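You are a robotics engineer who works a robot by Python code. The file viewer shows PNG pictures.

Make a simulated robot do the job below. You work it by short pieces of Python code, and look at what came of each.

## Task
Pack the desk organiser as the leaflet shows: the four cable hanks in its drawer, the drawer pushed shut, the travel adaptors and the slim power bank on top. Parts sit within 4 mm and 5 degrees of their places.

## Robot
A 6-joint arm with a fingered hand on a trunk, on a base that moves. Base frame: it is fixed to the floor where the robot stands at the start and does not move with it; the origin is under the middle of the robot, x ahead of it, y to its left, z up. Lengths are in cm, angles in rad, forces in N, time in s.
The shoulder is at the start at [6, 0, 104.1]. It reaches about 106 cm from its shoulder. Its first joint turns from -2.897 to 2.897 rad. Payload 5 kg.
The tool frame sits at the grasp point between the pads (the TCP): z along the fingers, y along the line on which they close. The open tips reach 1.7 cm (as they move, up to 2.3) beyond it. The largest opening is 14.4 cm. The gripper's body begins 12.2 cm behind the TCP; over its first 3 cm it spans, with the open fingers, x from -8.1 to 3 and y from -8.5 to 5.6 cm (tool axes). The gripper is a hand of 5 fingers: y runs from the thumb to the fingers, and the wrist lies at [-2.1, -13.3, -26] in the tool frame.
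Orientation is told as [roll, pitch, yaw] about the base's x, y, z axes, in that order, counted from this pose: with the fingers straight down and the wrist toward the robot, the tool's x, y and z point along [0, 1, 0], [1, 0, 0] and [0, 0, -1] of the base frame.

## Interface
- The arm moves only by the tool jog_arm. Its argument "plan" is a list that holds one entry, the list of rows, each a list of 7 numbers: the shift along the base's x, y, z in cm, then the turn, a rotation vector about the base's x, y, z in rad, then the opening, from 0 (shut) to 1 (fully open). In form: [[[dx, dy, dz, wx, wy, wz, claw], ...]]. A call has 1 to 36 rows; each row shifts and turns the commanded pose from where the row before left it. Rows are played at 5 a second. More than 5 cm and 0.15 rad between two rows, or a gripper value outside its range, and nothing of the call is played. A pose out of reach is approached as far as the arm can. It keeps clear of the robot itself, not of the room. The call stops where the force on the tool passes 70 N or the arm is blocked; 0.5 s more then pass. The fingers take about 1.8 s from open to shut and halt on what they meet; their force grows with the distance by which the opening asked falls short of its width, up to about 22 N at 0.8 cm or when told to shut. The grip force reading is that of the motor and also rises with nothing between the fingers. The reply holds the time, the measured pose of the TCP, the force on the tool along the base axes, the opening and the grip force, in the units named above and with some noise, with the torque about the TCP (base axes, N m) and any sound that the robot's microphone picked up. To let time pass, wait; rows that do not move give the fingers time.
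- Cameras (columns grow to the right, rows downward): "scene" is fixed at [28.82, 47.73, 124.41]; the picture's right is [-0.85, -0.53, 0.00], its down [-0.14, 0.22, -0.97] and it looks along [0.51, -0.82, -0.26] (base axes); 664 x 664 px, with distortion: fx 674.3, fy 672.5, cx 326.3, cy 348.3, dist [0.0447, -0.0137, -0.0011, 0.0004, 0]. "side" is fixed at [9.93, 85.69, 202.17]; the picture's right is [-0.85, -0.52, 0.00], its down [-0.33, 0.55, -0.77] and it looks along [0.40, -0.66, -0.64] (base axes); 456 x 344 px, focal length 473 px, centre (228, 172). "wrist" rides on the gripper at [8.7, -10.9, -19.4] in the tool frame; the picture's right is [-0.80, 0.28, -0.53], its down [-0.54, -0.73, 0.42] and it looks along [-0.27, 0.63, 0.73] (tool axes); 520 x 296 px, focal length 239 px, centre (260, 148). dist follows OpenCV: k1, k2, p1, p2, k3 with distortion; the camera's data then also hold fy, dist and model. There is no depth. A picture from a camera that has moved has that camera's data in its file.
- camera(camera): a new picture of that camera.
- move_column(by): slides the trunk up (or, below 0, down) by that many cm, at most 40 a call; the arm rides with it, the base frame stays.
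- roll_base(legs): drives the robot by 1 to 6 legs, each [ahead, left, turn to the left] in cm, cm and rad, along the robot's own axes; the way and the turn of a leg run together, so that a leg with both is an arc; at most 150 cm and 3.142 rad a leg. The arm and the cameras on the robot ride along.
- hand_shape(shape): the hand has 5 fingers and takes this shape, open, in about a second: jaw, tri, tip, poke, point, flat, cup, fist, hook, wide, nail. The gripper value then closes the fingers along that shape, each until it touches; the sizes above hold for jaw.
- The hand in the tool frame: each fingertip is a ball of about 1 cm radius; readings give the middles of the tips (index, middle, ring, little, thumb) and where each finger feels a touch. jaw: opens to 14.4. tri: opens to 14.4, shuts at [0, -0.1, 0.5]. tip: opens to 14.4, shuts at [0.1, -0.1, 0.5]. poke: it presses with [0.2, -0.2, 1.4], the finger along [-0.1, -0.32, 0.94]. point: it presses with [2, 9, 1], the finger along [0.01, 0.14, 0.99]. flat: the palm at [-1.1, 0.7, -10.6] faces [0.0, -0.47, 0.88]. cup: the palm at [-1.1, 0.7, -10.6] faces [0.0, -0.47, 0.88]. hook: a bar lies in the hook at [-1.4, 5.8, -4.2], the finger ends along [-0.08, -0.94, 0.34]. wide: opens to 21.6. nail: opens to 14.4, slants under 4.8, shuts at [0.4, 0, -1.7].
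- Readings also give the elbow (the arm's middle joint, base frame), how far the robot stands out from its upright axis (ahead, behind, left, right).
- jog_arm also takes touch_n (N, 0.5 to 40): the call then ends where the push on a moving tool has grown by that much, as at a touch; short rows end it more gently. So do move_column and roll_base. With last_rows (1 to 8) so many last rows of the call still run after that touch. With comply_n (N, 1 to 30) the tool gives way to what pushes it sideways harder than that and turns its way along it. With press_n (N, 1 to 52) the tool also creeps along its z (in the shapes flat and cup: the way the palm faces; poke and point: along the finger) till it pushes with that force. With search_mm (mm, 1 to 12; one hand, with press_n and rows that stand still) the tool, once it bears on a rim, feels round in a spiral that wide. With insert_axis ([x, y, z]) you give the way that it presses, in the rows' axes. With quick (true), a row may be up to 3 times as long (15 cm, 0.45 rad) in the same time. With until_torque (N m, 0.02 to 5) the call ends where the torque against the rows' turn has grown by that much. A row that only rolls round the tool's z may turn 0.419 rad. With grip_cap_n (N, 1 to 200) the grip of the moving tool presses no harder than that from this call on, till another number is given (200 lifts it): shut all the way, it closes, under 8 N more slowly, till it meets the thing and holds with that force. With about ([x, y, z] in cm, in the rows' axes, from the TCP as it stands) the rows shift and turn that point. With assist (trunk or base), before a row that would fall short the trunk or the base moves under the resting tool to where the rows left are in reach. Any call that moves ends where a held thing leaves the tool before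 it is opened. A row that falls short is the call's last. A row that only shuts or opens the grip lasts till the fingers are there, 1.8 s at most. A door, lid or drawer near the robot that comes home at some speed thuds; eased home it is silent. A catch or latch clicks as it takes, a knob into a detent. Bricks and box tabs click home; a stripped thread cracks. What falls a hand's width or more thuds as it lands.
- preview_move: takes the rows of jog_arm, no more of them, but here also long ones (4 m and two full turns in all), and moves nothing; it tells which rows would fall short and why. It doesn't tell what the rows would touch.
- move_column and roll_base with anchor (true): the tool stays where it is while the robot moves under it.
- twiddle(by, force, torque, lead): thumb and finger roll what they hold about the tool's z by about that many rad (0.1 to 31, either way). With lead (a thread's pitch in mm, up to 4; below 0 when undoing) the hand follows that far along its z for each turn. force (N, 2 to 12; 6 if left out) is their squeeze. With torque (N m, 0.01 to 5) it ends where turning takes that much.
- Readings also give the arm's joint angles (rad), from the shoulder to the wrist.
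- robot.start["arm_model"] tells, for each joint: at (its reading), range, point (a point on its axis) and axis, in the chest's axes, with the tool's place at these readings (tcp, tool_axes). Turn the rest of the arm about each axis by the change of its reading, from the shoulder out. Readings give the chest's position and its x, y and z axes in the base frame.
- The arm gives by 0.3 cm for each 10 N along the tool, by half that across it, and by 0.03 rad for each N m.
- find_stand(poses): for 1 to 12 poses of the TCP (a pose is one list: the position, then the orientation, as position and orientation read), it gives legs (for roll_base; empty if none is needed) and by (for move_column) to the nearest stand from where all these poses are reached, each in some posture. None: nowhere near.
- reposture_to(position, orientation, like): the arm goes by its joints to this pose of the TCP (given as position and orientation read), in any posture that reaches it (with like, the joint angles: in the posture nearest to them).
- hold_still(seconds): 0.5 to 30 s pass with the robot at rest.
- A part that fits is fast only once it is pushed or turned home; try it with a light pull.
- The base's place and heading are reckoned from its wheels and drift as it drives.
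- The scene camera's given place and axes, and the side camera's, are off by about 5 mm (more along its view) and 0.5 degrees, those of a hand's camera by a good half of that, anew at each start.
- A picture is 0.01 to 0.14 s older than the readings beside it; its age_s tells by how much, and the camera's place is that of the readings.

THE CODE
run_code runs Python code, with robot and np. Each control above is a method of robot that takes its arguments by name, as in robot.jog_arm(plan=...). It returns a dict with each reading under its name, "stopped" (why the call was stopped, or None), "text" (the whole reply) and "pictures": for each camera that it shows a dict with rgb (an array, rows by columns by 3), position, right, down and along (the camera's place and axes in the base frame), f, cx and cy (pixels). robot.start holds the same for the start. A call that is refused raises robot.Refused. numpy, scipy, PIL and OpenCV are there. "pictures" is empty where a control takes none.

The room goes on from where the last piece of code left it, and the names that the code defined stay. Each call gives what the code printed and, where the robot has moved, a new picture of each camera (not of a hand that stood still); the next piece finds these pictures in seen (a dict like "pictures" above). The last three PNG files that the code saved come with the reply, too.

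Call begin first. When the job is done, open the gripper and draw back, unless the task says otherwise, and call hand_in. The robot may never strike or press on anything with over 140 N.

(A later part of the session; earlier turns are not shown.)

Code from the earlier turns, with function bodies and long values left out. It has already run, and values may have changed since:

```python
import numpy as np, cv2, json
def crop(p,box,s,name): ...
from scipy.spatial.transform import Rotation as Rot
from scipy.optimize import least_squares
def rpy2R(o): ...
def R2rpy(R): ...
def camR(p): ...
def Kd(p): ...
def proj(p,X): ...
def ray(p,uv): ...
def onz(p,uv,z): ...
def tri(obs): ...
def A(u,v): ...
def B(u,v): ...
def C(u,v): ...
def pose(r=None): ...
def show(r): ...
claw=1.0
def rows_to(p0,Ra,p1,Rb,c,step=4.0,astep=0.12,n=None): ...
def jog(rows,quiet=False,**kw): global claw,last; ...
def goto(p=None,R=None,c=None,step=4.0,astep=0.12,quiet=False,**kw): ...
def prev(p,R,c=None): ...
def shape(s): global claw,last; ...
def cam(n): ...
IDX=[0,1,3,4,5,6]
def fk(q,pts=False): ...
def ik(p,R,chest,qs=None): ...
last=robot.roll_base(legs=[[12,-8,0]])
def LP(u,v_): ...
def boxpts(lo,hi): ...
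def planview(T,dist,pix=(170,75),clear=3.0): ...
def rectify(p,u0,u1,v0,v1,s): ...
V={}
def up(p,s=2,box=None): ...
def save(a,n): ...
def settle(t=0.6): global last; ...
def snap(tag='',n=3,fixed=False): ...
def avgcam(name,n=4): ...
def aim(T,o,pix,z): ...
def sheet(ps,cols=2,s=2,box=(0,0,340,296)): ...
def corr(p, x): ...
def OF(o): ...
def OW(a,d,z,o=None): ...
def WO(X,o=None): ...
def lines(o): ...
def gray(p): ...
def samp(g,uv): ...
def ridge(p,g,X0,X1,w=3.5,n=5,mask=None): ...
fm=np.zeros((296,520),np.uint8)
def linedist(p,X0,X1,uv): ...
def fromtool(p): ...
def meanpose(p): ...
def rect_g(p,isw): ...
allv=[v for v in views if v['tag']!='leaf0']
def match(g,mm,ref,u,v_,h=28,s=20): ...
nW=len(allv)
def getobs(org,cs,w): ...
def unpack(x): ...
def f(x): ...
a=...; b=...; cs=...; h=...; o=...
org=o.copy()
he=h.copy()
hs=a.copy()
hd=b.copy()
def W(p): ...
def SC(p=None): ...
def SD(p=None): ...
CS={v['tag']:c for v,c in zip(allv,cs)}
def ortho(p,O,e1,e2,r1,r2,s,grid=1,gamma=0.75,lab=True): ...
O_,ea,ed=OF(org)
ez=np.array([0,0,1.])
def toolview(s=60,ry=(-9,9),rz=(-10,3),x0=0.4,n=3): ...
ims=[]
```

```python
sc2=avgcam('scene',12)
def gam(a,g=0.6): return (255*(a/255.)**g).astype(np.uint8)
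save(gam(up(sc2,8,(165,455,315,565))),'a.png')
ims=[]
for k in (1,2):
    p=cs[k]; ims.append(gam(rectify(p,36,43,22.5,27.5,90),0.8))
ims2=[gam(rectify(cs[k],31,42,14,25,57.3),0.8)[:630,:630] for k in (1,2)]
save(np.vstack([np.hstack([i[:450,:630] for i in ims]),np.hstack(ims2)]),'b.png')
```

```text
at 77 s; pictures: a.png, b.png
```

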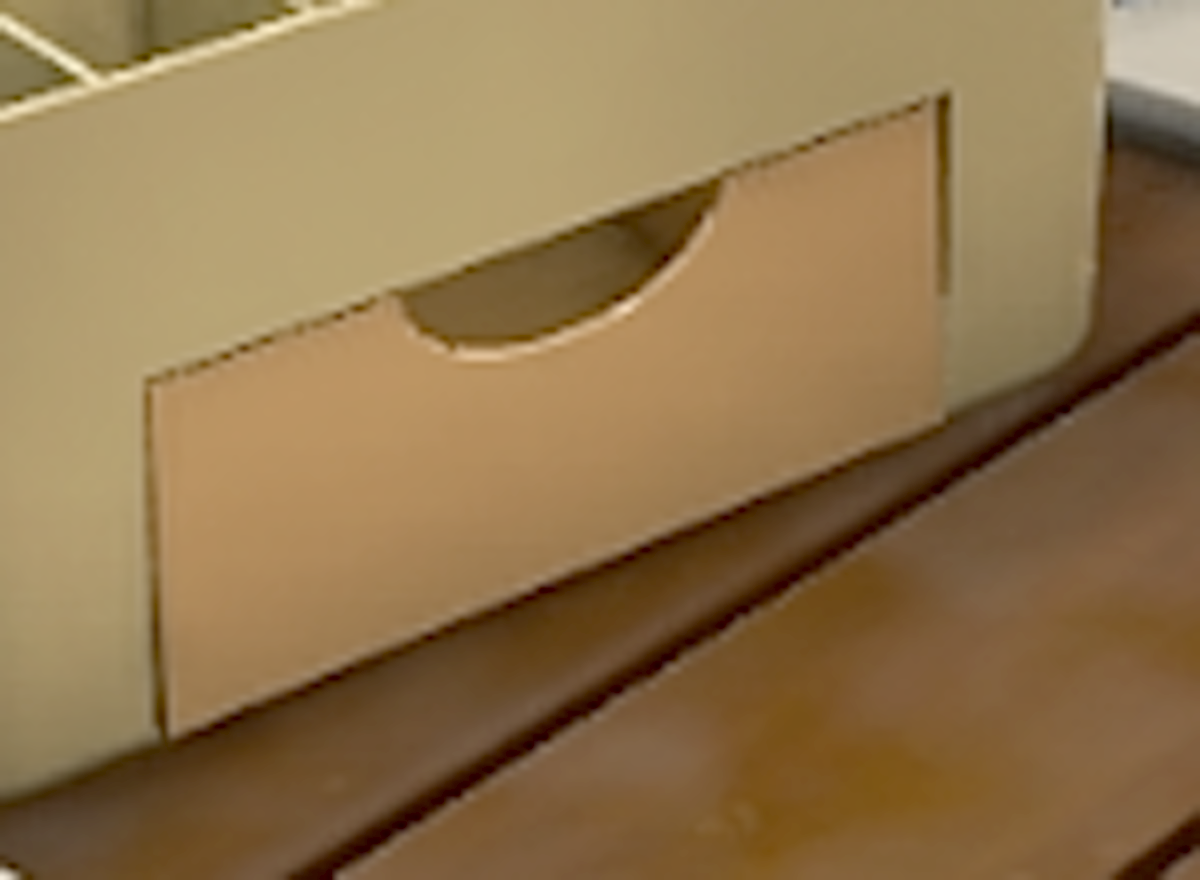

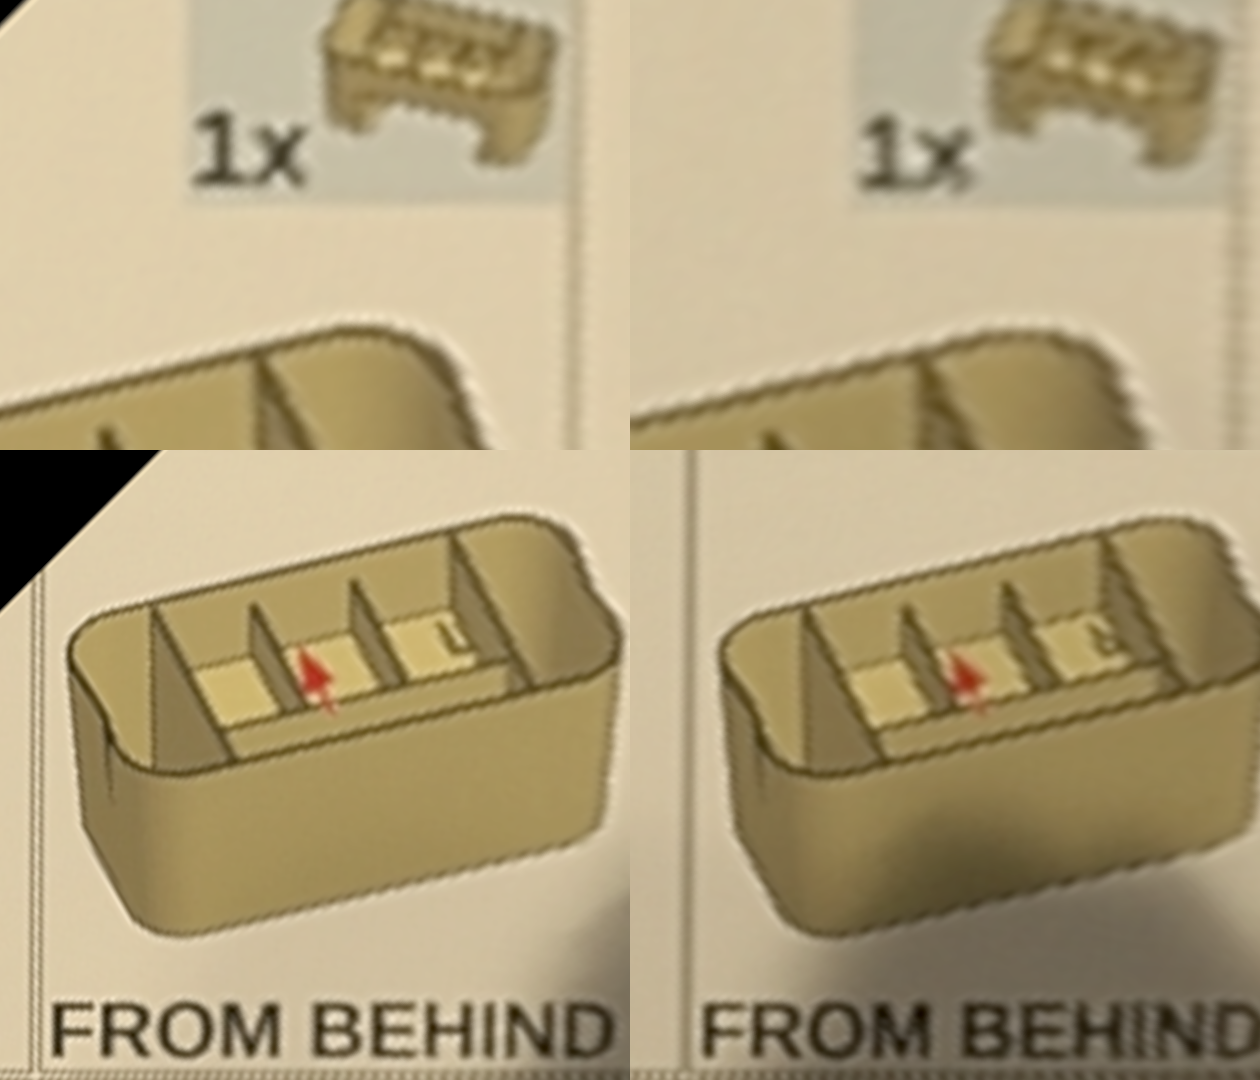

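```python
YO=org[2]
def chest(): return np.array(last['chest position'])
def tipW(i=0,r=None):
    r=r or last; Pp,Rr=pose(r); return Pp+Rr@np.array(r['fingertips'][i])
def chk(p,R,qs=None):
    R=np.array(R,float)
    if R.shape==(3,): R=rpy2R(R)
    q,e=ik(np.array(p,float),R,chest(),qs); print(np.round(p,2),R2rpy(R).round(2),q[IDX].round(2),'err %.2f'%e); return q
qd=np.array([0.1,0,0,2,-0.3,0.6,0.2])
for o_ in ([0,-0.25,YO],[0,-0.1,YO],[0,-0.25,YO-0.6],[0,-0.25,YO+0.6]):
    R=rpy2R(o_)
    for T in (OW(0,-6.5,91),OW(0,-10,86)):
        chk(T-R@np.array([2,9.2,0]),R,qd)
for o_ in ([0,0,YO],[0,-0.6,YO]):
    R=rpy2R(o_)
    for T in (OW(0,-6.5,91),OW(0,-12,86)):
        chk(T-R@np.array([0.15,0.1,0.4]),R,qd)
```

```text
[63.38 -5.03 88.72] [ 0.   -0.25 -0.3 ] [-0.25 -0.15  2.57 -1.81  0.49  1.95] err 1.00
[60.03 -4.01 83.72] [ 0.   -0.25 -0.3 ] [-0.34 -0.02  2.57 -1.81  0.6   2.  ] err 3.23
[63.15 -4.96 90.08] [ 0.  -0.1 -0.3] [-0.19 -0.19  2.5  -1.28  0.41  1.42] err 0.00
[59.8  -3.94 85.08] [ 0.  -0.1 -0.3] [-0.25 -0.11  2.57 -1.49  0.43  1.69] err 1.22
[65.36 -0.   88.72] [ 0.   -0.25 -0.9 ] [-0.57  0.17  2.24 -1.47  1.21  1.91] err 0.00
[62.01  1.02 83.72] [ 0.   -0.25 -0.9 ] [-0.64  0.24  2.32 -1.5   1.18  2.1 ] err 0.00
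[ 64.58 -10.29  88.72] [ 0.   -0.25  0.3 ] [ 0.34 -0.07  2.52  1.6   0.57 -2.35] err 0.00
[61.23 -9.27 83.72] [ 0.   -0.25  0.3 ] [ 0.35  0.03  2.57  1.69  0.63 -2.53] err 1.50
[72.35 -5.83 91.4 ] [ 0.   0.  -0.3] [-0.1   0.07  2.15 -0.77  0.45  0.83] err 0.00
[67.09 -4.23 86.4 ] [ 0.   0.  -0.3] [-0.16  0.03  2.34 -1.11  0.36  1.28] err 0.00
[72.15 -5.77 91.27] [ 0.  -0.6 -0.3] [-0.26  0.08  2.55  1.   -0.97 -0.1 ] err 0.00
[66.89 -4.17 86.27] [ 0.  -0.6 -0.3] [-0.44  0.21  2.57 -2.47  1.15  2.45] err 2.68
at 77 s; pictures: none, as the robot has not moved
```

```python
shape('point')
Rpt=rpy2R([0,-0.25,-0.9])
goto([62,0,112],[0,0,-0.4],quiet=True)
goto([62,1,102],Rpt,quiet=True); settle()
ft=np.array(last['fingertips'][0]); print(ft,last['joint angles'])
def tipto(T,R,i=0,**kw):
    return goto(np.array(T)-R@np.array(last['fingertips'][i]),R,**kw)
tipto(OW(0,-10,88.5),Rpt,step=3); settle(); print(WO(tipW()),last['ft_force'],last['joint angles'])
r=jog([[0,0,-0.15,0,0,0,claw]]*22,touch_n=1.5); print(WO(tipW()),last['fingertips'][0])
settle(1); show(last); print(WO(tipW()),last['fingertips'][0])
```

```text
t 78.7 pos [50.03, 13.03, 120.06] ori [-0.001, 0.005, 0.553] F [-1.0, 1.2, 1.1] T [-0.01, -0.04, -0.02] w 0.02 gf 0.1 stop None
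[[1.95, 9.1, -0.08], [-1.44, -1.17, -7.58], [-3.46, -1.5, -8.55], [-5.17, -1.38, -8.87], [2.65, 4.66, -3.97]]
[ 2.02  8.87 -0.08] [-0.642, -0.113, 0.0, 2.169, -1.395, 1.489, 1.52]
t 84.9 pos [62.31, 0.81, 86.06] ori [-0.001, -0.251, -0.896] F [0.6, -0.4, 0.0] T [0.0, 0.02, 0.02] w 13.62 gf 0.1 stop None
   | joints allow a turn about the tool's z of: [2.269, -1.222]
[-0.102 -9.922 88.349] [-0.1, 0.1, 0.4] [-0.635, 0.173, 0.0, 2.314, -1.475, 1.211, 2.018]
t 90.0 pos [62.18, 0.76, 83.7] ori [-0.004, -0.256, -0.895] F [-0.1, -0.1, 1.0] T [-0.09, -0.09, 0.0] w 0.0 gf 0.0 stop stopped in row 20: the force on the tool changed by as much as was asked; the commanded pose now lies on the row's line, as far along as the tool got
   | touch: [[2.0, 8.74, 0.84], -, -, -, -]
   | joints allow a turn about the tool's z of: [2.269, -0.873]
   | stopped in row 20: the force on the tool changed by as much as was asked; the commanded pose now lies on the row's line, as far along as the tool got
[ -0.03  -10.037  86.016] [2.02, 8.87, -0.08]
t 91.0 pos [62.19, 0.76, 83.69] ori [-0.004, -0.254, -0.895] F [0.3, 1.0, 1.4] T [-0.08, -0.07, 0.02] w 13.65 gf 0.1 stop None
   | mean force: [-0.17, 0.38, 1.57]
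   | touch: [[1.88, 8.71, 0.8], -, -, -, -]
[  0.095 -10.088  85.962] [1.88, 8.88, -0.05]
at 91 s; pictures: scene, wrist, side
```

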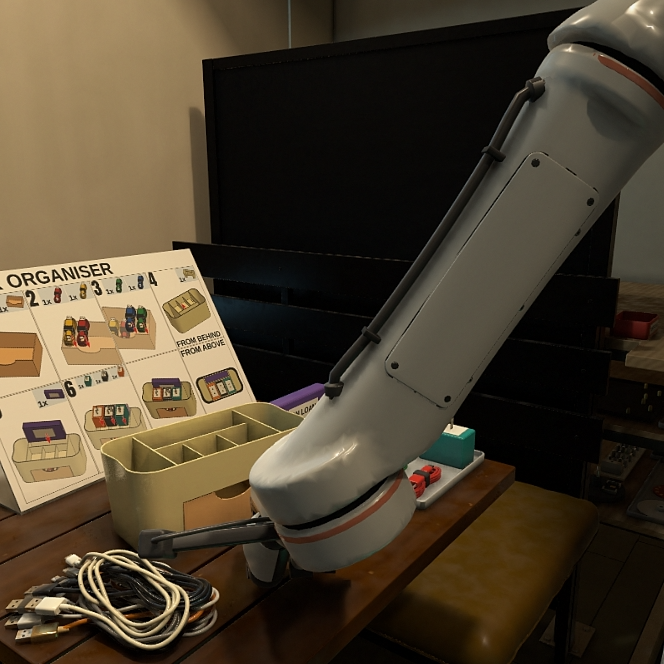

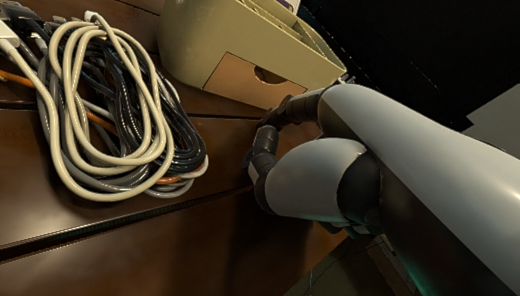

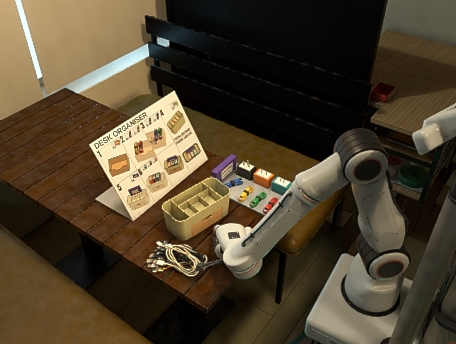

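```python
def mv(d,n=1,c=None,w=(0,0,0),**kw):
    d=np.array(d,float)/n; w=np.array(w,float)/n
    return jog([[*map(float,d),*map(float,w),claw if c is None else c]]*n,**kw)
mv([0,0,5.2],3,quiet=True); mv(ed*2.8,3,quiet=True)
v=snap('push0'); print(WO(tipW()))
for i in range(5):
    r=mv(ed*0.3,3,touch_n=4,quiet=True); settle(0.5)
    print(WO(tipW()),[l for l in last['text'].split('\n') if 'touch' in l or 'mean' in l or 'sound' in l])
    if r['stopped']: break
v2=snap('push1')
save(np.vstack([gam(up(v,4,(140,0,380,150))),gam(up(v2,4,(140,0,380,150)))]),'a.png')
```

```text
[-0.086 -7.158 91.093]
[-0.103 -6.78  91.067] ['mean force: [-0.17, -0.18, -0.29]']
[-0.08  -6.651 91.034] ['mean force: [0.18, -0.22, -0.3]']
[-0.022 -6.273 91.006] ['mean force: [-0.23, -0.04, -0.15]']
[-0.103 -6.017 91.059] ['mean force: [-0.29, 0.05, 0.01]']
[-0.053 -5.79  90.974] ['mean force: [-0.31, 0.35, -0.14]', 'touch: [[2.6, 9.76, 0.67], -, -, -, -]']
at 102 s; pictures: scene, wrist, side, a.png
```

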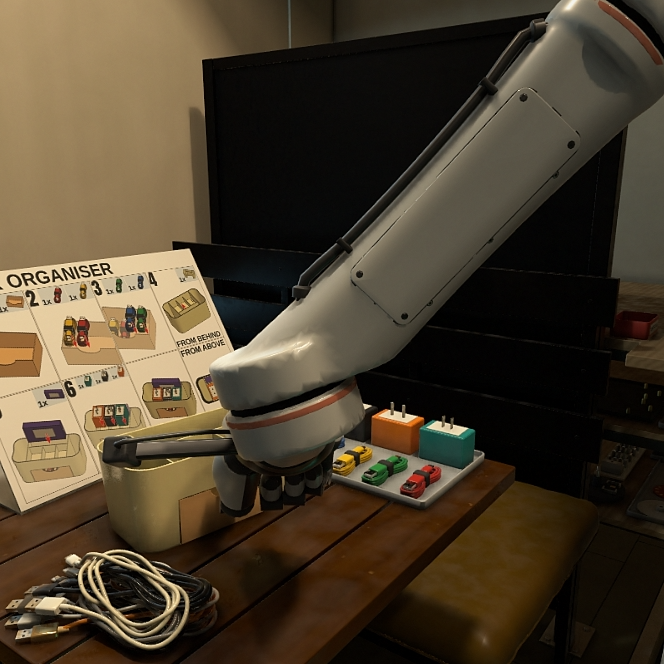

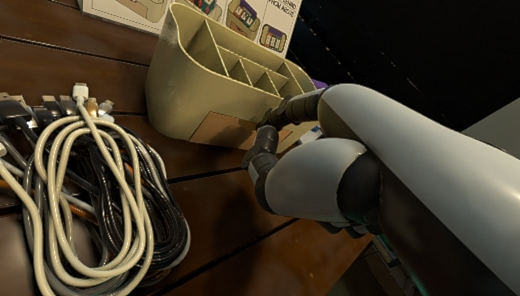

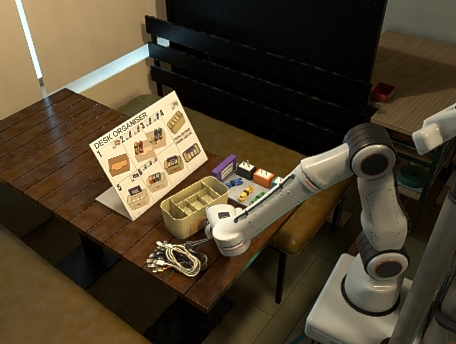

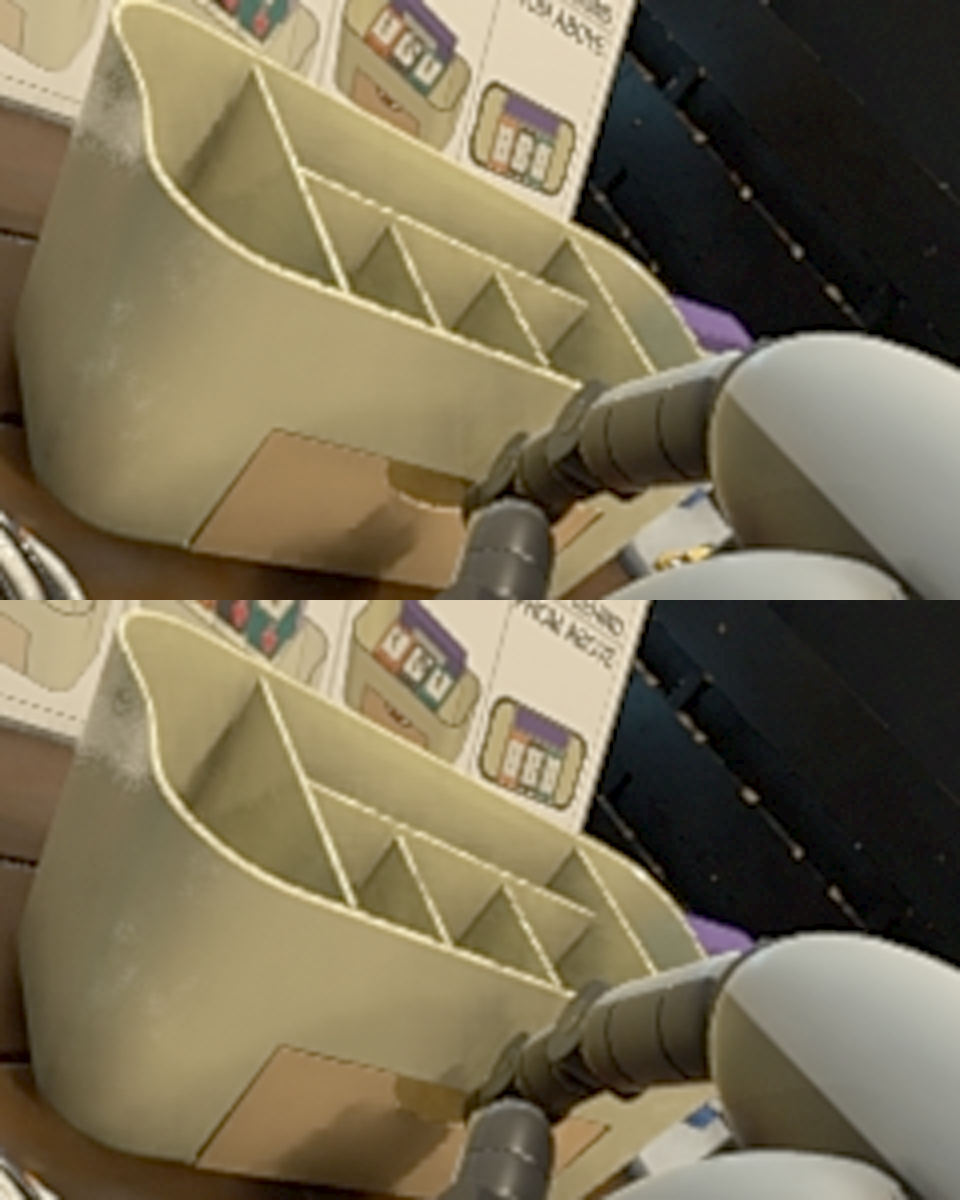

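```python
mv(-ed*2.5,3,quiet=True); goto(pose()[0]+[0,0,12],quiet=True)
goto([70,-15,104],[0,0,YO],quiet=True)
shape('fist')
goto([75.5,-20.5,101],[0,0,YO],quiet=True); snap('m1')
goto([79,-21.5,101],[0,0,0.1],quiet=True); snap('m2')
DIM=org[3:].copy()
def fitorg(ps,o0,ws=(6,3,1.5),use=range(7),freez=False,mask=fm):
    o=o0.copy()
    for w in ws:
        ob=[]
        for p in ps:
            g=gray(p)
            for li,(a,b) in enumerate(lines(o)):
                if li not in use: continue
                u=ridge(p,g,OW(*a,o),OW(*b,o),w,mask=mask if p['rgb'].shape[0]==296 else None)
                if len(u)>=2: ob.append((p,li,np.array(u)))
        def mk(x):
            oo=o.copy();oo[:3]=x[:3]
            if freez: oo[[3,7,9]]+=x[3]
            return oo
        def f(x):
            oo=mk(x);Ls=lines(oo)
            return np.concatenate([linedist(p,OW(*Ls[li][0],oo),OW(*Ls[li][1],oo),u) for p,li,u in ob])
        r=least_squares(f,np.r_[o[:3],0] if freez else o[:3],loss='cauchy',f_scale=0.5); o=mk(r.x)
    print('org',o[:4],'n',len(r.fun),'med',np.median(abs(r.fun)).round(2)); return o
org0=org.copy()
g0=org.copy(); g0[:2]+=0.9*ed[:2]
for ps in (['m1'],['m2'],['m1','m2']): o=fitorg([W(k) for k in ps],g0)
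org=o; O_,ea,ed=OF(org); YO=org[2]
print('hook')
for bz in (0,14):
  for psi in (0,-0.4,-0.7):
    R=rpy2R([0,-0.7,YO+psi]); p=OW(0,-6,89.7)-R@np.array([2,8.9,0])
    for qs in ([0,0,0,2,-2.0,1,2.0],[0,0,0,2,0.3,-1,0.0]):
        q,e=ik(p,R,chest()+[0,0,bz],qs); print(bz,psi,q[IDX].round(2),round(e,2))
print('tilt')
for bz in (0,10):
  qs=qd
  for th in (0,0.2,0.4,0.6,0.8):
    Rt=Rot.from_rotvec(ea*th).as_matrix(); piv=OW(0,-5.3,85)
    p=piv+Rt@(OW(0,0,93.3)-piv); R=Rt@rpy2R([0,0,YO])
    qs,e=ik(p,R,chest()+[0,0,bz],qs); print(bz,th,p,R2rpy(R),qs[IDX].round(2),round(e,2))
```

```text
t 107.2 pos [69.97, -14.9, 104.01] ori [-0.001, -0.006, -0.301] F [-0.2, 0.1, 0.5] T [-0.04, -0.02, -0.01] w 0.0 gf 0.1 stop None
[[0.79, -0.94, -7.59], [-1.41, -1.22, -7.57], [-3.53, -1.48, -8.52], [-5.17, -1.49, -8.88], [3.01, 2.88, -2.72]]
org [79.54  -7.957 -0.299 94.875] n 33 med 0.01
org [79.56  -7.879 -0.299 94.875] n 35 med 0.08
org [79.548 -7.926 -0.299 94.875] n 68 med 0.3
hook
0 0 [-0.45  0.44  2.57 -2.69  1.5   2.55] 3.25
0 0 [-0.45  0.44  2.57  1.33 -1.5   0.28] 3.25
0 -0.4 [-0.64  0.47  2.4  -2.18  1.54  2.42] 0.0
0 -0.4 [-0.64  0.47  2.4   1.86 -1.54  0.18] 0.0
0 -0.7 [-0.69  0.61  2.1  -1.89  1.7   2.19] 0.0
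0 -0.7 [-0.69  0.61  2.1   2.29 -1.7   0.08] 0.0
14 0 [-0.45  0.9   2.44 -2.86  1.76  2.72] 2.1
14 0 [-0.34  0.94  2.47  1.23 -1.9   0.77] 0.0
14 -0.4 [-0.64  0.92  2.22 -2.28  1.61  2.67] 0.0
14 -0.4 [-0.64  0.92  2.22  1.82 -1.61  0.48] 0.0
14 -0.7 [-0.69  0.98  1.94 -1.9   1.65  2.43] 0.0
14 -0.7 [-0.69  0.98  1.94  2.23 -1.65  0.27] 0.0
tilt
0 0 [79.548 -7.926 93.3  ] [ 0.     0.    -0.299] [-0.04  0.22  1.91 -0.62  0.51  0.6 ] 0.0
0 0.2 [77.871 -7.408 94.188] [-0.    -0.2   -0.299] [-0.1   0.09  2.13 -1.31  0.36  1.38] 0.0
0 0.4 [76.06  -6.849 94.709] [-0.    -0.4   -0.299] [-0.16  0.02  2.33 -2.15  0.51  2.17] 0.0
0 0.6 [74.185 -6.271 94.843] [-0.    -0.6   -0.299] [-0.23  0.01  2.49 -2.56  0.85  2.45] 0.0
0 0.8 [72.323 -5.696 94.585] [-0.    -0.8   -0.299] [-0.33  0.13  2.57 -2.75  1.28  2.47] 0.94
10 0 [79.548 -7.926 93.3  ] [ 0.     0.    -0.299] [-0.04  0.38  1.98 -0.97  0.3   1.07] 0.0
10 0.2 [77.871 -7.408 94.188] [-0.    -0.2   -0.299] [-0.1   0.29  2.19 -2.1   0.37  2.2 ] 0.0
10 0.4 [76.06  -6.849 94.709] [-0.    -0.4   -0.299] [-0.16  0.26  2.36 -2.59  0.71  2.57] 0.0
10 0.6 [74.185 -6.271 94.843] [-0.    -0.6   -0.299] [-0.23  0.33  2.49 -2.83  1.14  2.63] 0.0
10 0.8 [72.323 -5.696 94.585] [-0.    -0.8   -0.299] [-0.36  0.46  2.52 -2.86  1.55  2.57] 1.26
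at 110 s; pictures: scene, wrist, side
```

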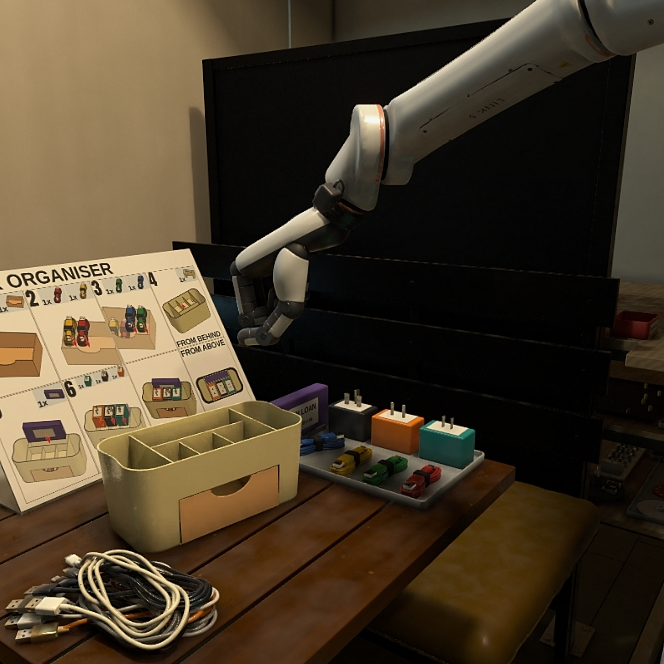

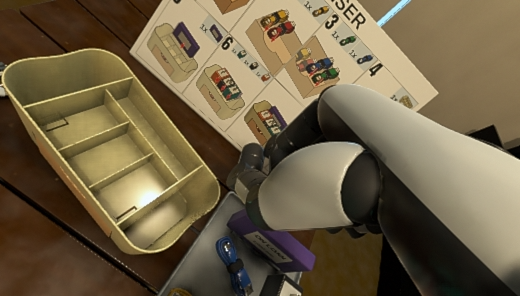

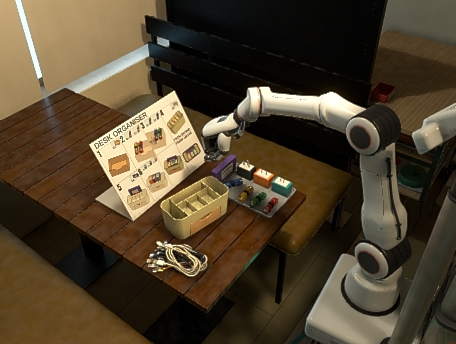

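```python
RO=rpy2R([0,0,YO])
goto(OW(0,0,104),RO,quiet=True)
shape('jaw')
goto(OW(0,0.1,98),RO,quiet=True); settle()
goto(OW(0,0.1,93.6),RO,step=1.5,touch_n=4); settle(); print(WO(pose()[0]))
jog([[0,0,0,0,0,0,0.84]]*2,grip_cap_n=6,quiet=True); print(last['width'],last['fingertips'])
jog([[0,0,0,0,0,0,0.6]]*6,grip_cap_n=6); settle(); show(last); print(last['fingertips'])
```

```text
t 112.7 pos [79.44, -7.91, 103.69] ori [-0.002, 0.0, -0.291] F [-0.2, 0.4, 0.5] T [0.0, 0.0, 0.01] w 13.64 gf 0.0 stop None
[[0.85, 7.8, 0.62], [-1.61, 7.75, 0.63], [-3.87, 7.79, 0.2], [-6.04, 7.06, -2.19], [0.26, -7.97, 0.48]]
t 116.7 pos [79.64, -8.05, 93.61] ori [0.003, 0.005, -0.3] F [-0.5, 0.7, 0.7] T [-0.02, -0.01, 0.01] w 14.29 gf 0.1 stop None
   | joints allow a turn about the tool's z of: [2.269, 0.0]
[ 0.079  0.131 93.62 ]
12.33 [[0.75, 7.15, 0.77], [-1.52, 6.74, 0.53], [-3.92, 6.8, 0.0], [-6.1, 7.06, -2.24], [-0.02, -6.71, 0.5]]
t 120.4 pos [79.65, -8.04, 93.64] ori [0.003, 0.006, -0.3] F [0.2, 0.0, 0.9] T [0.02, 0.03, 0.03] w 12.33 gf 5.8 stop None
   | mean force: [0.6, 0.05, 0.45]
   | touch: [[0.96, 5.37, -1.42], -, -, -, [-0.02, -5.76, -0.35]]
   | joints allow a turn about the tool's z of: [2.269, 0.0]
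t 121.0 pos [79.65, -8.04, 93.64] ori [0.003, 0.006, -0.3] F [0.5, 0.2, 0.0] T [0.01, 0.05, -0.02] w 12.33 gf 6.3 stop None
   | mean force: [0.52, 0.48, 0.63]
   | touch: [[0.9, 5.26, -1.44], -, -, -, [-0.03, -5.71, -0.42]]
[[0.75, 7.15, 0.77], [-1.52, 6.74, 0.53], [-3.92, 6.8, 0.0], [-6.1, 7.06, -2.24], [0.0, -6.7, 0.56]]
at 121 s; pictures: scene, wrist, side
```

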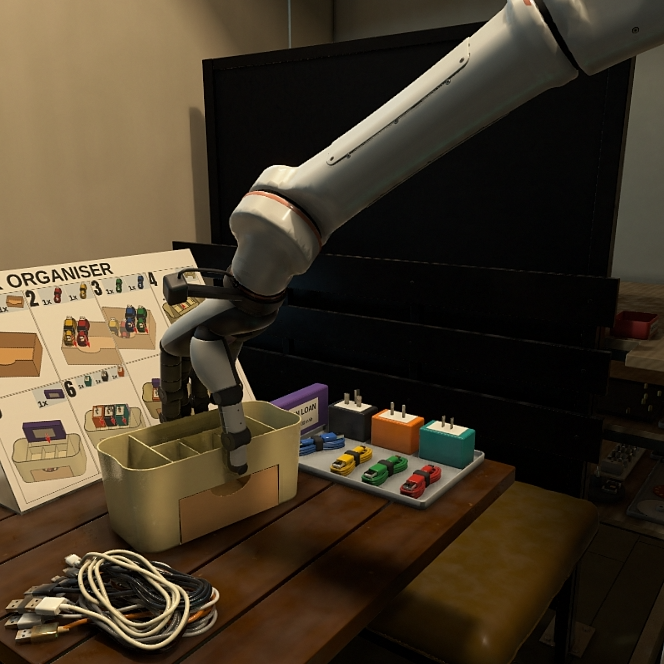

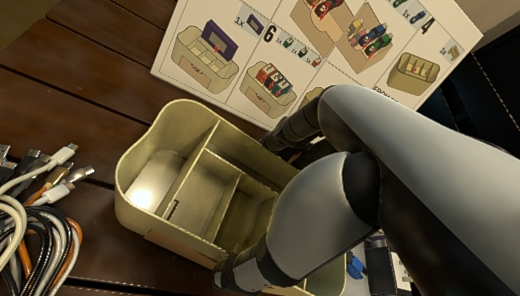

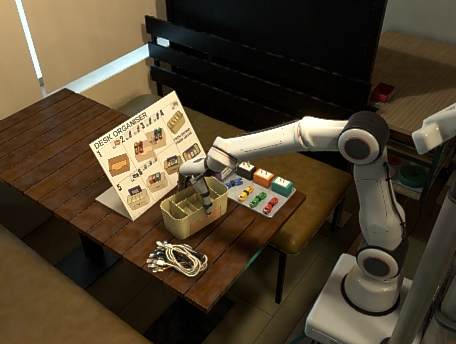

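```python
jog([[0,0,0,0,0,0,0.6]]*4,grip_cap_n=10); print(last['fingertips'])
mv([0,0,0.4],3); settle(); show(last)
P_grip,R_grip=pose()
piv=OW(0,-5.3,85.4)
def arc(piv,axis,ang,n,**kw):
    p,R=pose(); rows=[]; dR=Rot.from_rotvec(np.array(axis)*ang/n).as_matrix()
    for i in range(n):
        p2=piv+dR@(p-piv); rows.append([*map(float,p2-p),*map(float,np.array(axis)*ang/n),claw]); p=p2
    return jog(rows,**kw)
arc(piv,ea,0.3,12); settle(); show(last); print(last['joint angles'])
save(gam(up(avgcam('scene'),4,(80,340,340,570))),'a.png')
```

```text
t 122.0 pos [79.66, -8.05, 93.62] ori [0.003, 0.003, -0.3] F [-0.1, -0.6, 0.4] T [0.0, -0.1, 0.01] w 11.98 gf 9.8 stop None
   | mean force: [0.12, 0.03, 0.36]
   | touch: [[0.96, 5.28, -1.47], -, -, -, [-0.01, -5.69, -0.1]]
   | joints allow a turn about the tool's z of: [2.269, 0.0]
[[0.81, 7.02, 0.81], [-1.47, 6.63, 0.59], [-3.92, 6.8, 0.0], [-6.11, 6.89, -2.07], [0.0, -6.7, 0.56]]
t 122.9 pos [79.77, -7.96, 93.88] ori [0.003, 0.005, -0.299] F [0.4, 0.3, -1.2] T [-0.05, -0.03, -0.01] w 12.01 gf 10.1 stop None
   | touch: [[1.01, 5.34, -1.37], -, -, -, [0.07, -5.66, -0.11]]
   | joints allow a turn about the tool's z of: [2.269, 0.0]
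t 123.5 pos [79.77, -7.96, 93.85] ori [0.003, 0.005, -0.3] F [0.8, 0.2, -1.4] T [0.0, 0.02, 0.02] w 12.01 gf 10.0 stop None
   | mean force: [0.24, -0.1, -2.0]
   | touch: [[0.97, 5.28, -1.38], -, -, -, [0.03, -5.64, -0.1]]
t 126.2 pos [77.02, -7.25, 95.29] ori [0.002, -0.295, -0.3] F [-0.1, 0.4, -1.2] T [-0.02, 0.05, 0.03] w 11.67 gf 9.8 stop None
   | touch: [[0.89, 5.27, -1.41], -, -, -, [0.13, -5.71, 0.13]]
   | joints allow a turn about the tool's z of: [3.316, -0.175]
t 126.8 pos [77.06, -7.12, 95.2] ori [0.007, -0.299, -0.303] F [0.0, -0.7, -0.5] T [0.0, 0.02, -0.02] w 11.67 gf 10.3 stop None
   | mean force: [-0.07, 0.06, -1.95]
   | touch: [[0.97, 5.25, -1.42], -, -, -, [-0.14, -5.79, 0.1]]
[-0.119, 0.031, 0.0, 2.231, -1.733, 0.384, 1.805]
at 127 s; pictures: scene, wrist, side, a.png
```

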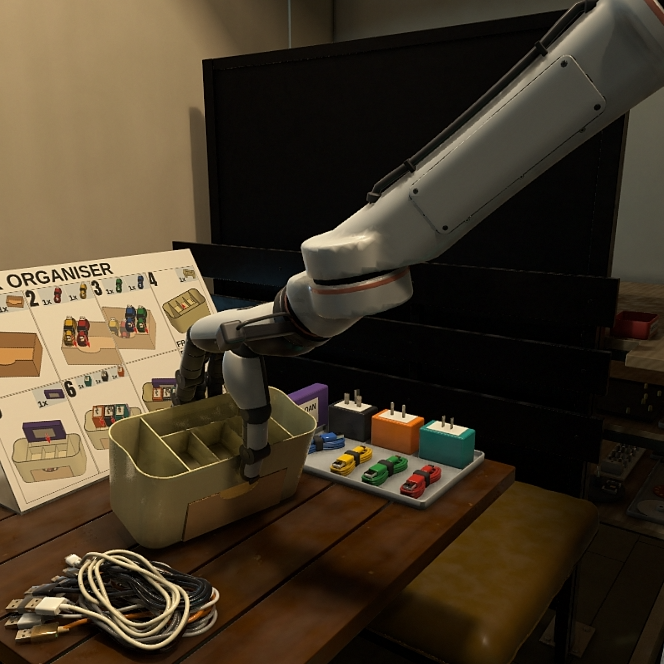

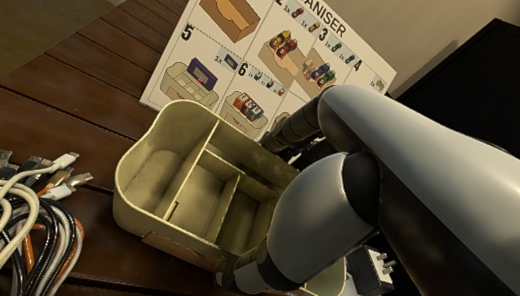

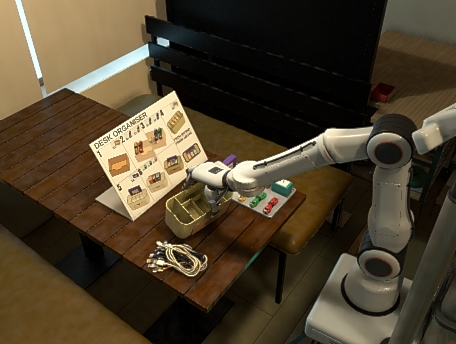

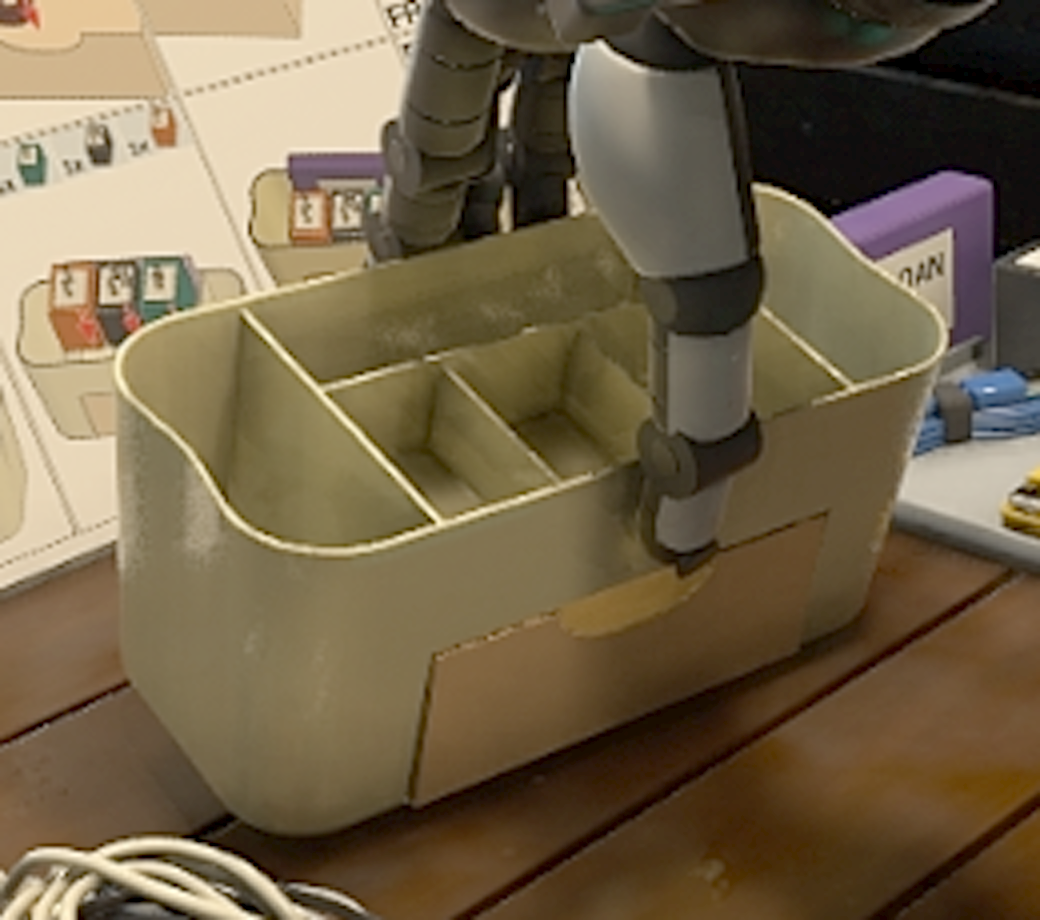

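```python
ims=[]
for k in range(2):
    arc(piv,ea,0.15,6,quiet=True,touch_n=5); settle(1); show(last); print(last['joint angles'])
    ims.append(gam(up(avgcam('scene'),3,(80,340,340,570))))
save(np.hstack(ims),'a.png')
```

```text
t 129.5 pos [75.46, -6.63, 95.43] ori [0.004, -0.447, -0.298] F [0.4, 0.1, -1.9] T [0.0, 0.0, 0.01] w 11.72 gf 9.9 stop None
   | mean force: [0.09, 0.1, -1.55]
   | touch: [[0.87, 5.3, -1.35], -, -, -, [-0.01, -5.71, 0.14]]
[-0.171, -0.014, 0.0, 2.372, -2.251, 0.562, 2.251]
t 132.2 pos [74.19, -6.16, 95.62] ori [0.008, -0.597, -0.303] F [-0.4, -0.1, -1.7] T [0.0, 0.05, 0.0] w 11.72 gf 10.0 stop None
   | mean force: [-0.2, -0.23, -1.84]
   | touch: [[0.88, 5.35, -1.42], -, -, -, [0.08, -5.7, 0.1]]
[-0.227, -0.016, 0.0, 2.492, -2.538, 0.824, 2.436]
at 132 s; pictures: scene, wrist, side, a.png
```

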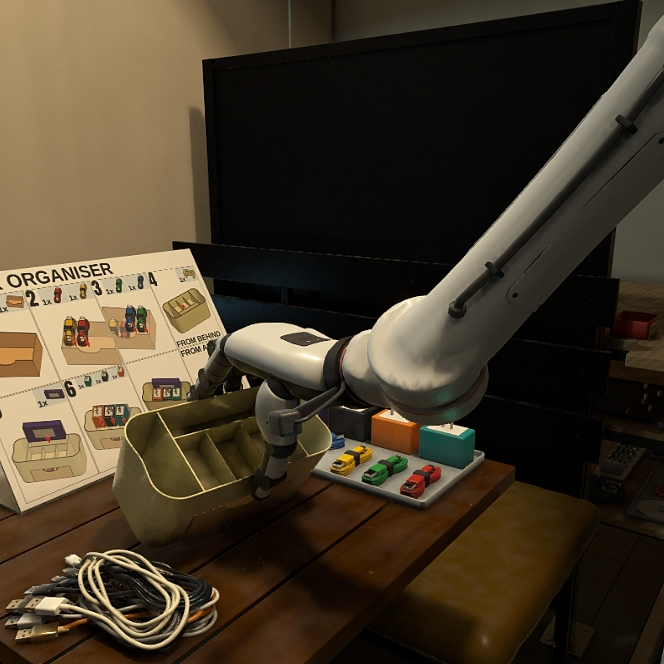

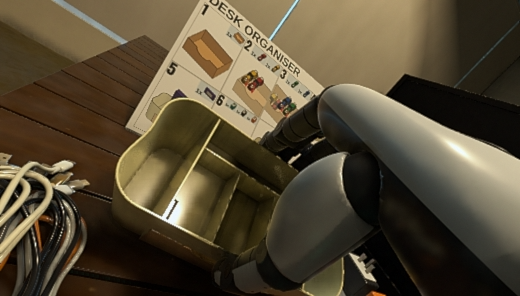

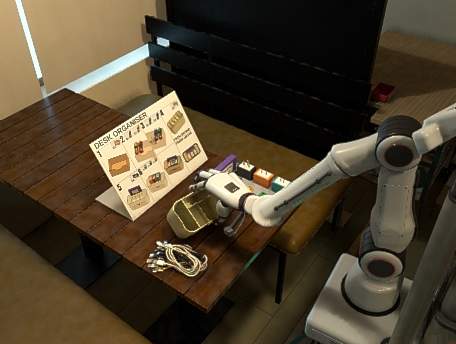

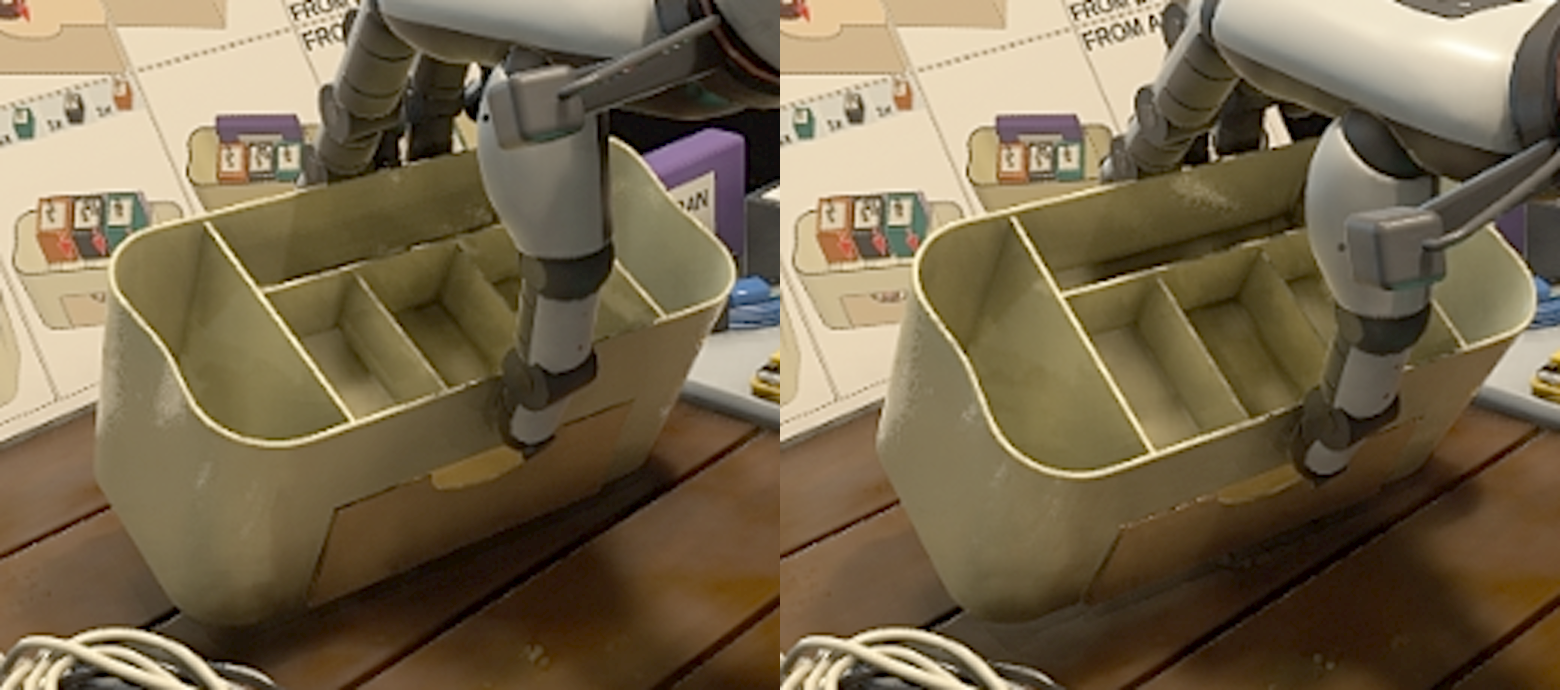

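```python
Pp,Rr=pose()
mv(Rr[:,1]*1.2,8,quiet=True); settle(1.5); show(last)
save(gam(up(avgcam('scene'),4,(80,340,340,570)),0.5),'a.png')
```

```text
t 135.7 pos [75.09, -6.6, 96.19] ori [0.005, -0.596, -0.302] F [-0.3, -0.5, -1.7] T [0.03, 0.07, 0.01] w 11.76 gf 10.2 stop None
   | mean force: [-0.09, -0.22, -1.9]
   | touch: [[0.97, 5.39, -1.39], -, -, -, [0.0, -5.63, 0.07]]
at 136 s; pictures: scene, wrist, side, a.png
```

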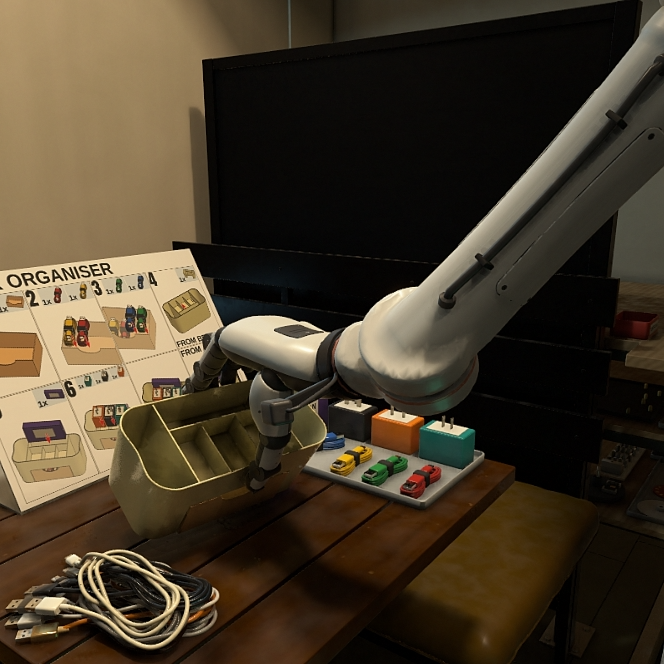

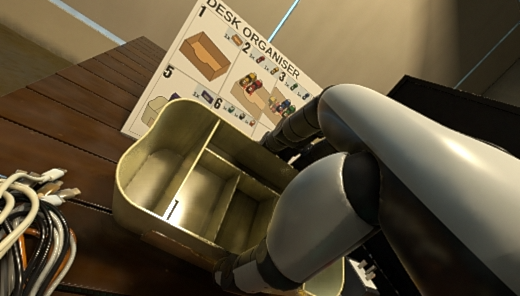

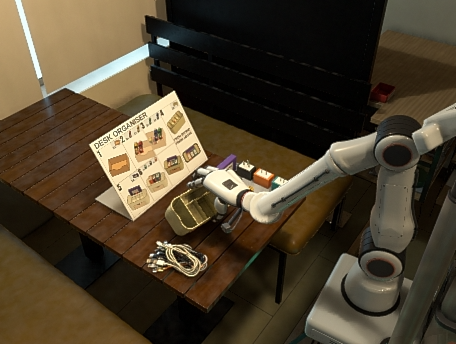

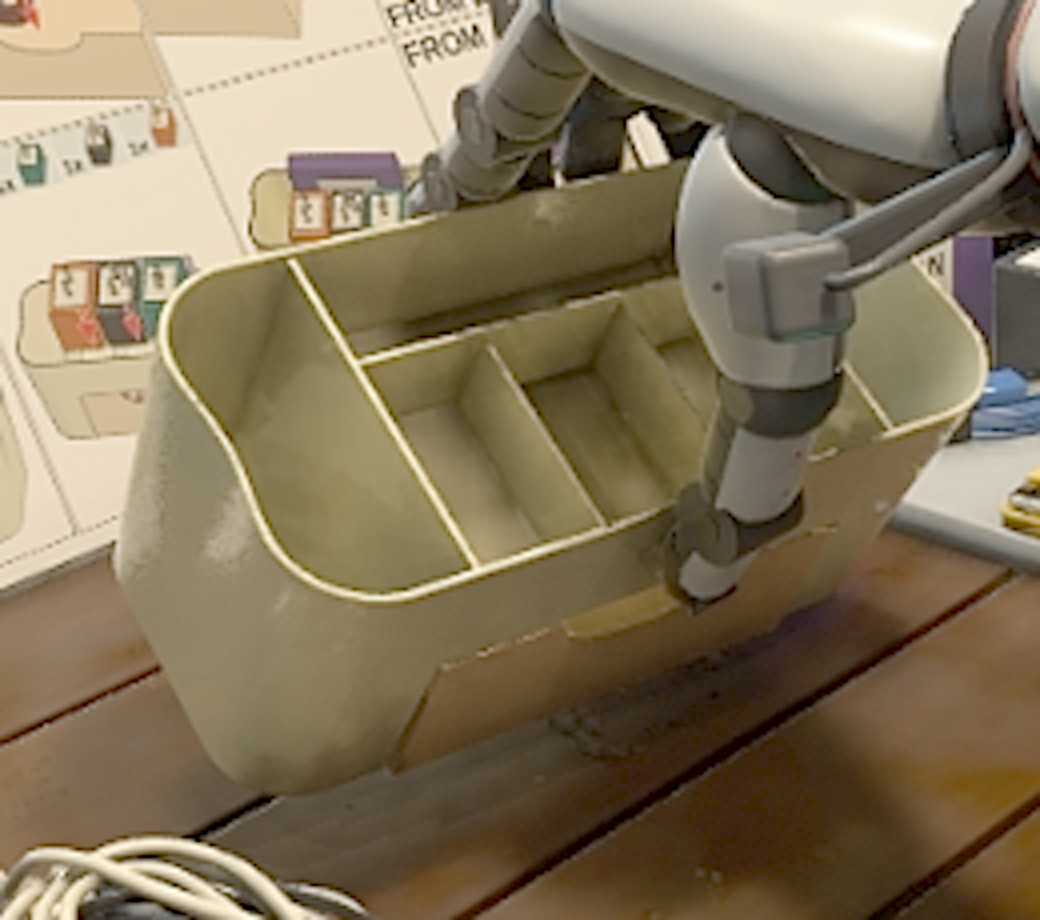

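```python
a1=snap('tilt1',6); settle(15); a2=snap('tilt2',6)
save(np.hstack([gam(up(a1,6,(105,190,235,290)),0.45),gam(up(a2,6,(105,190,235,290)),0.45)]),'a.png')
save(gam(up(avgcam('scene',8),7,(150,460,310,560)),0.5),'b.png')
```

```text
at 152 s; pictures: scene, wrist, side, a.png, b.png
```

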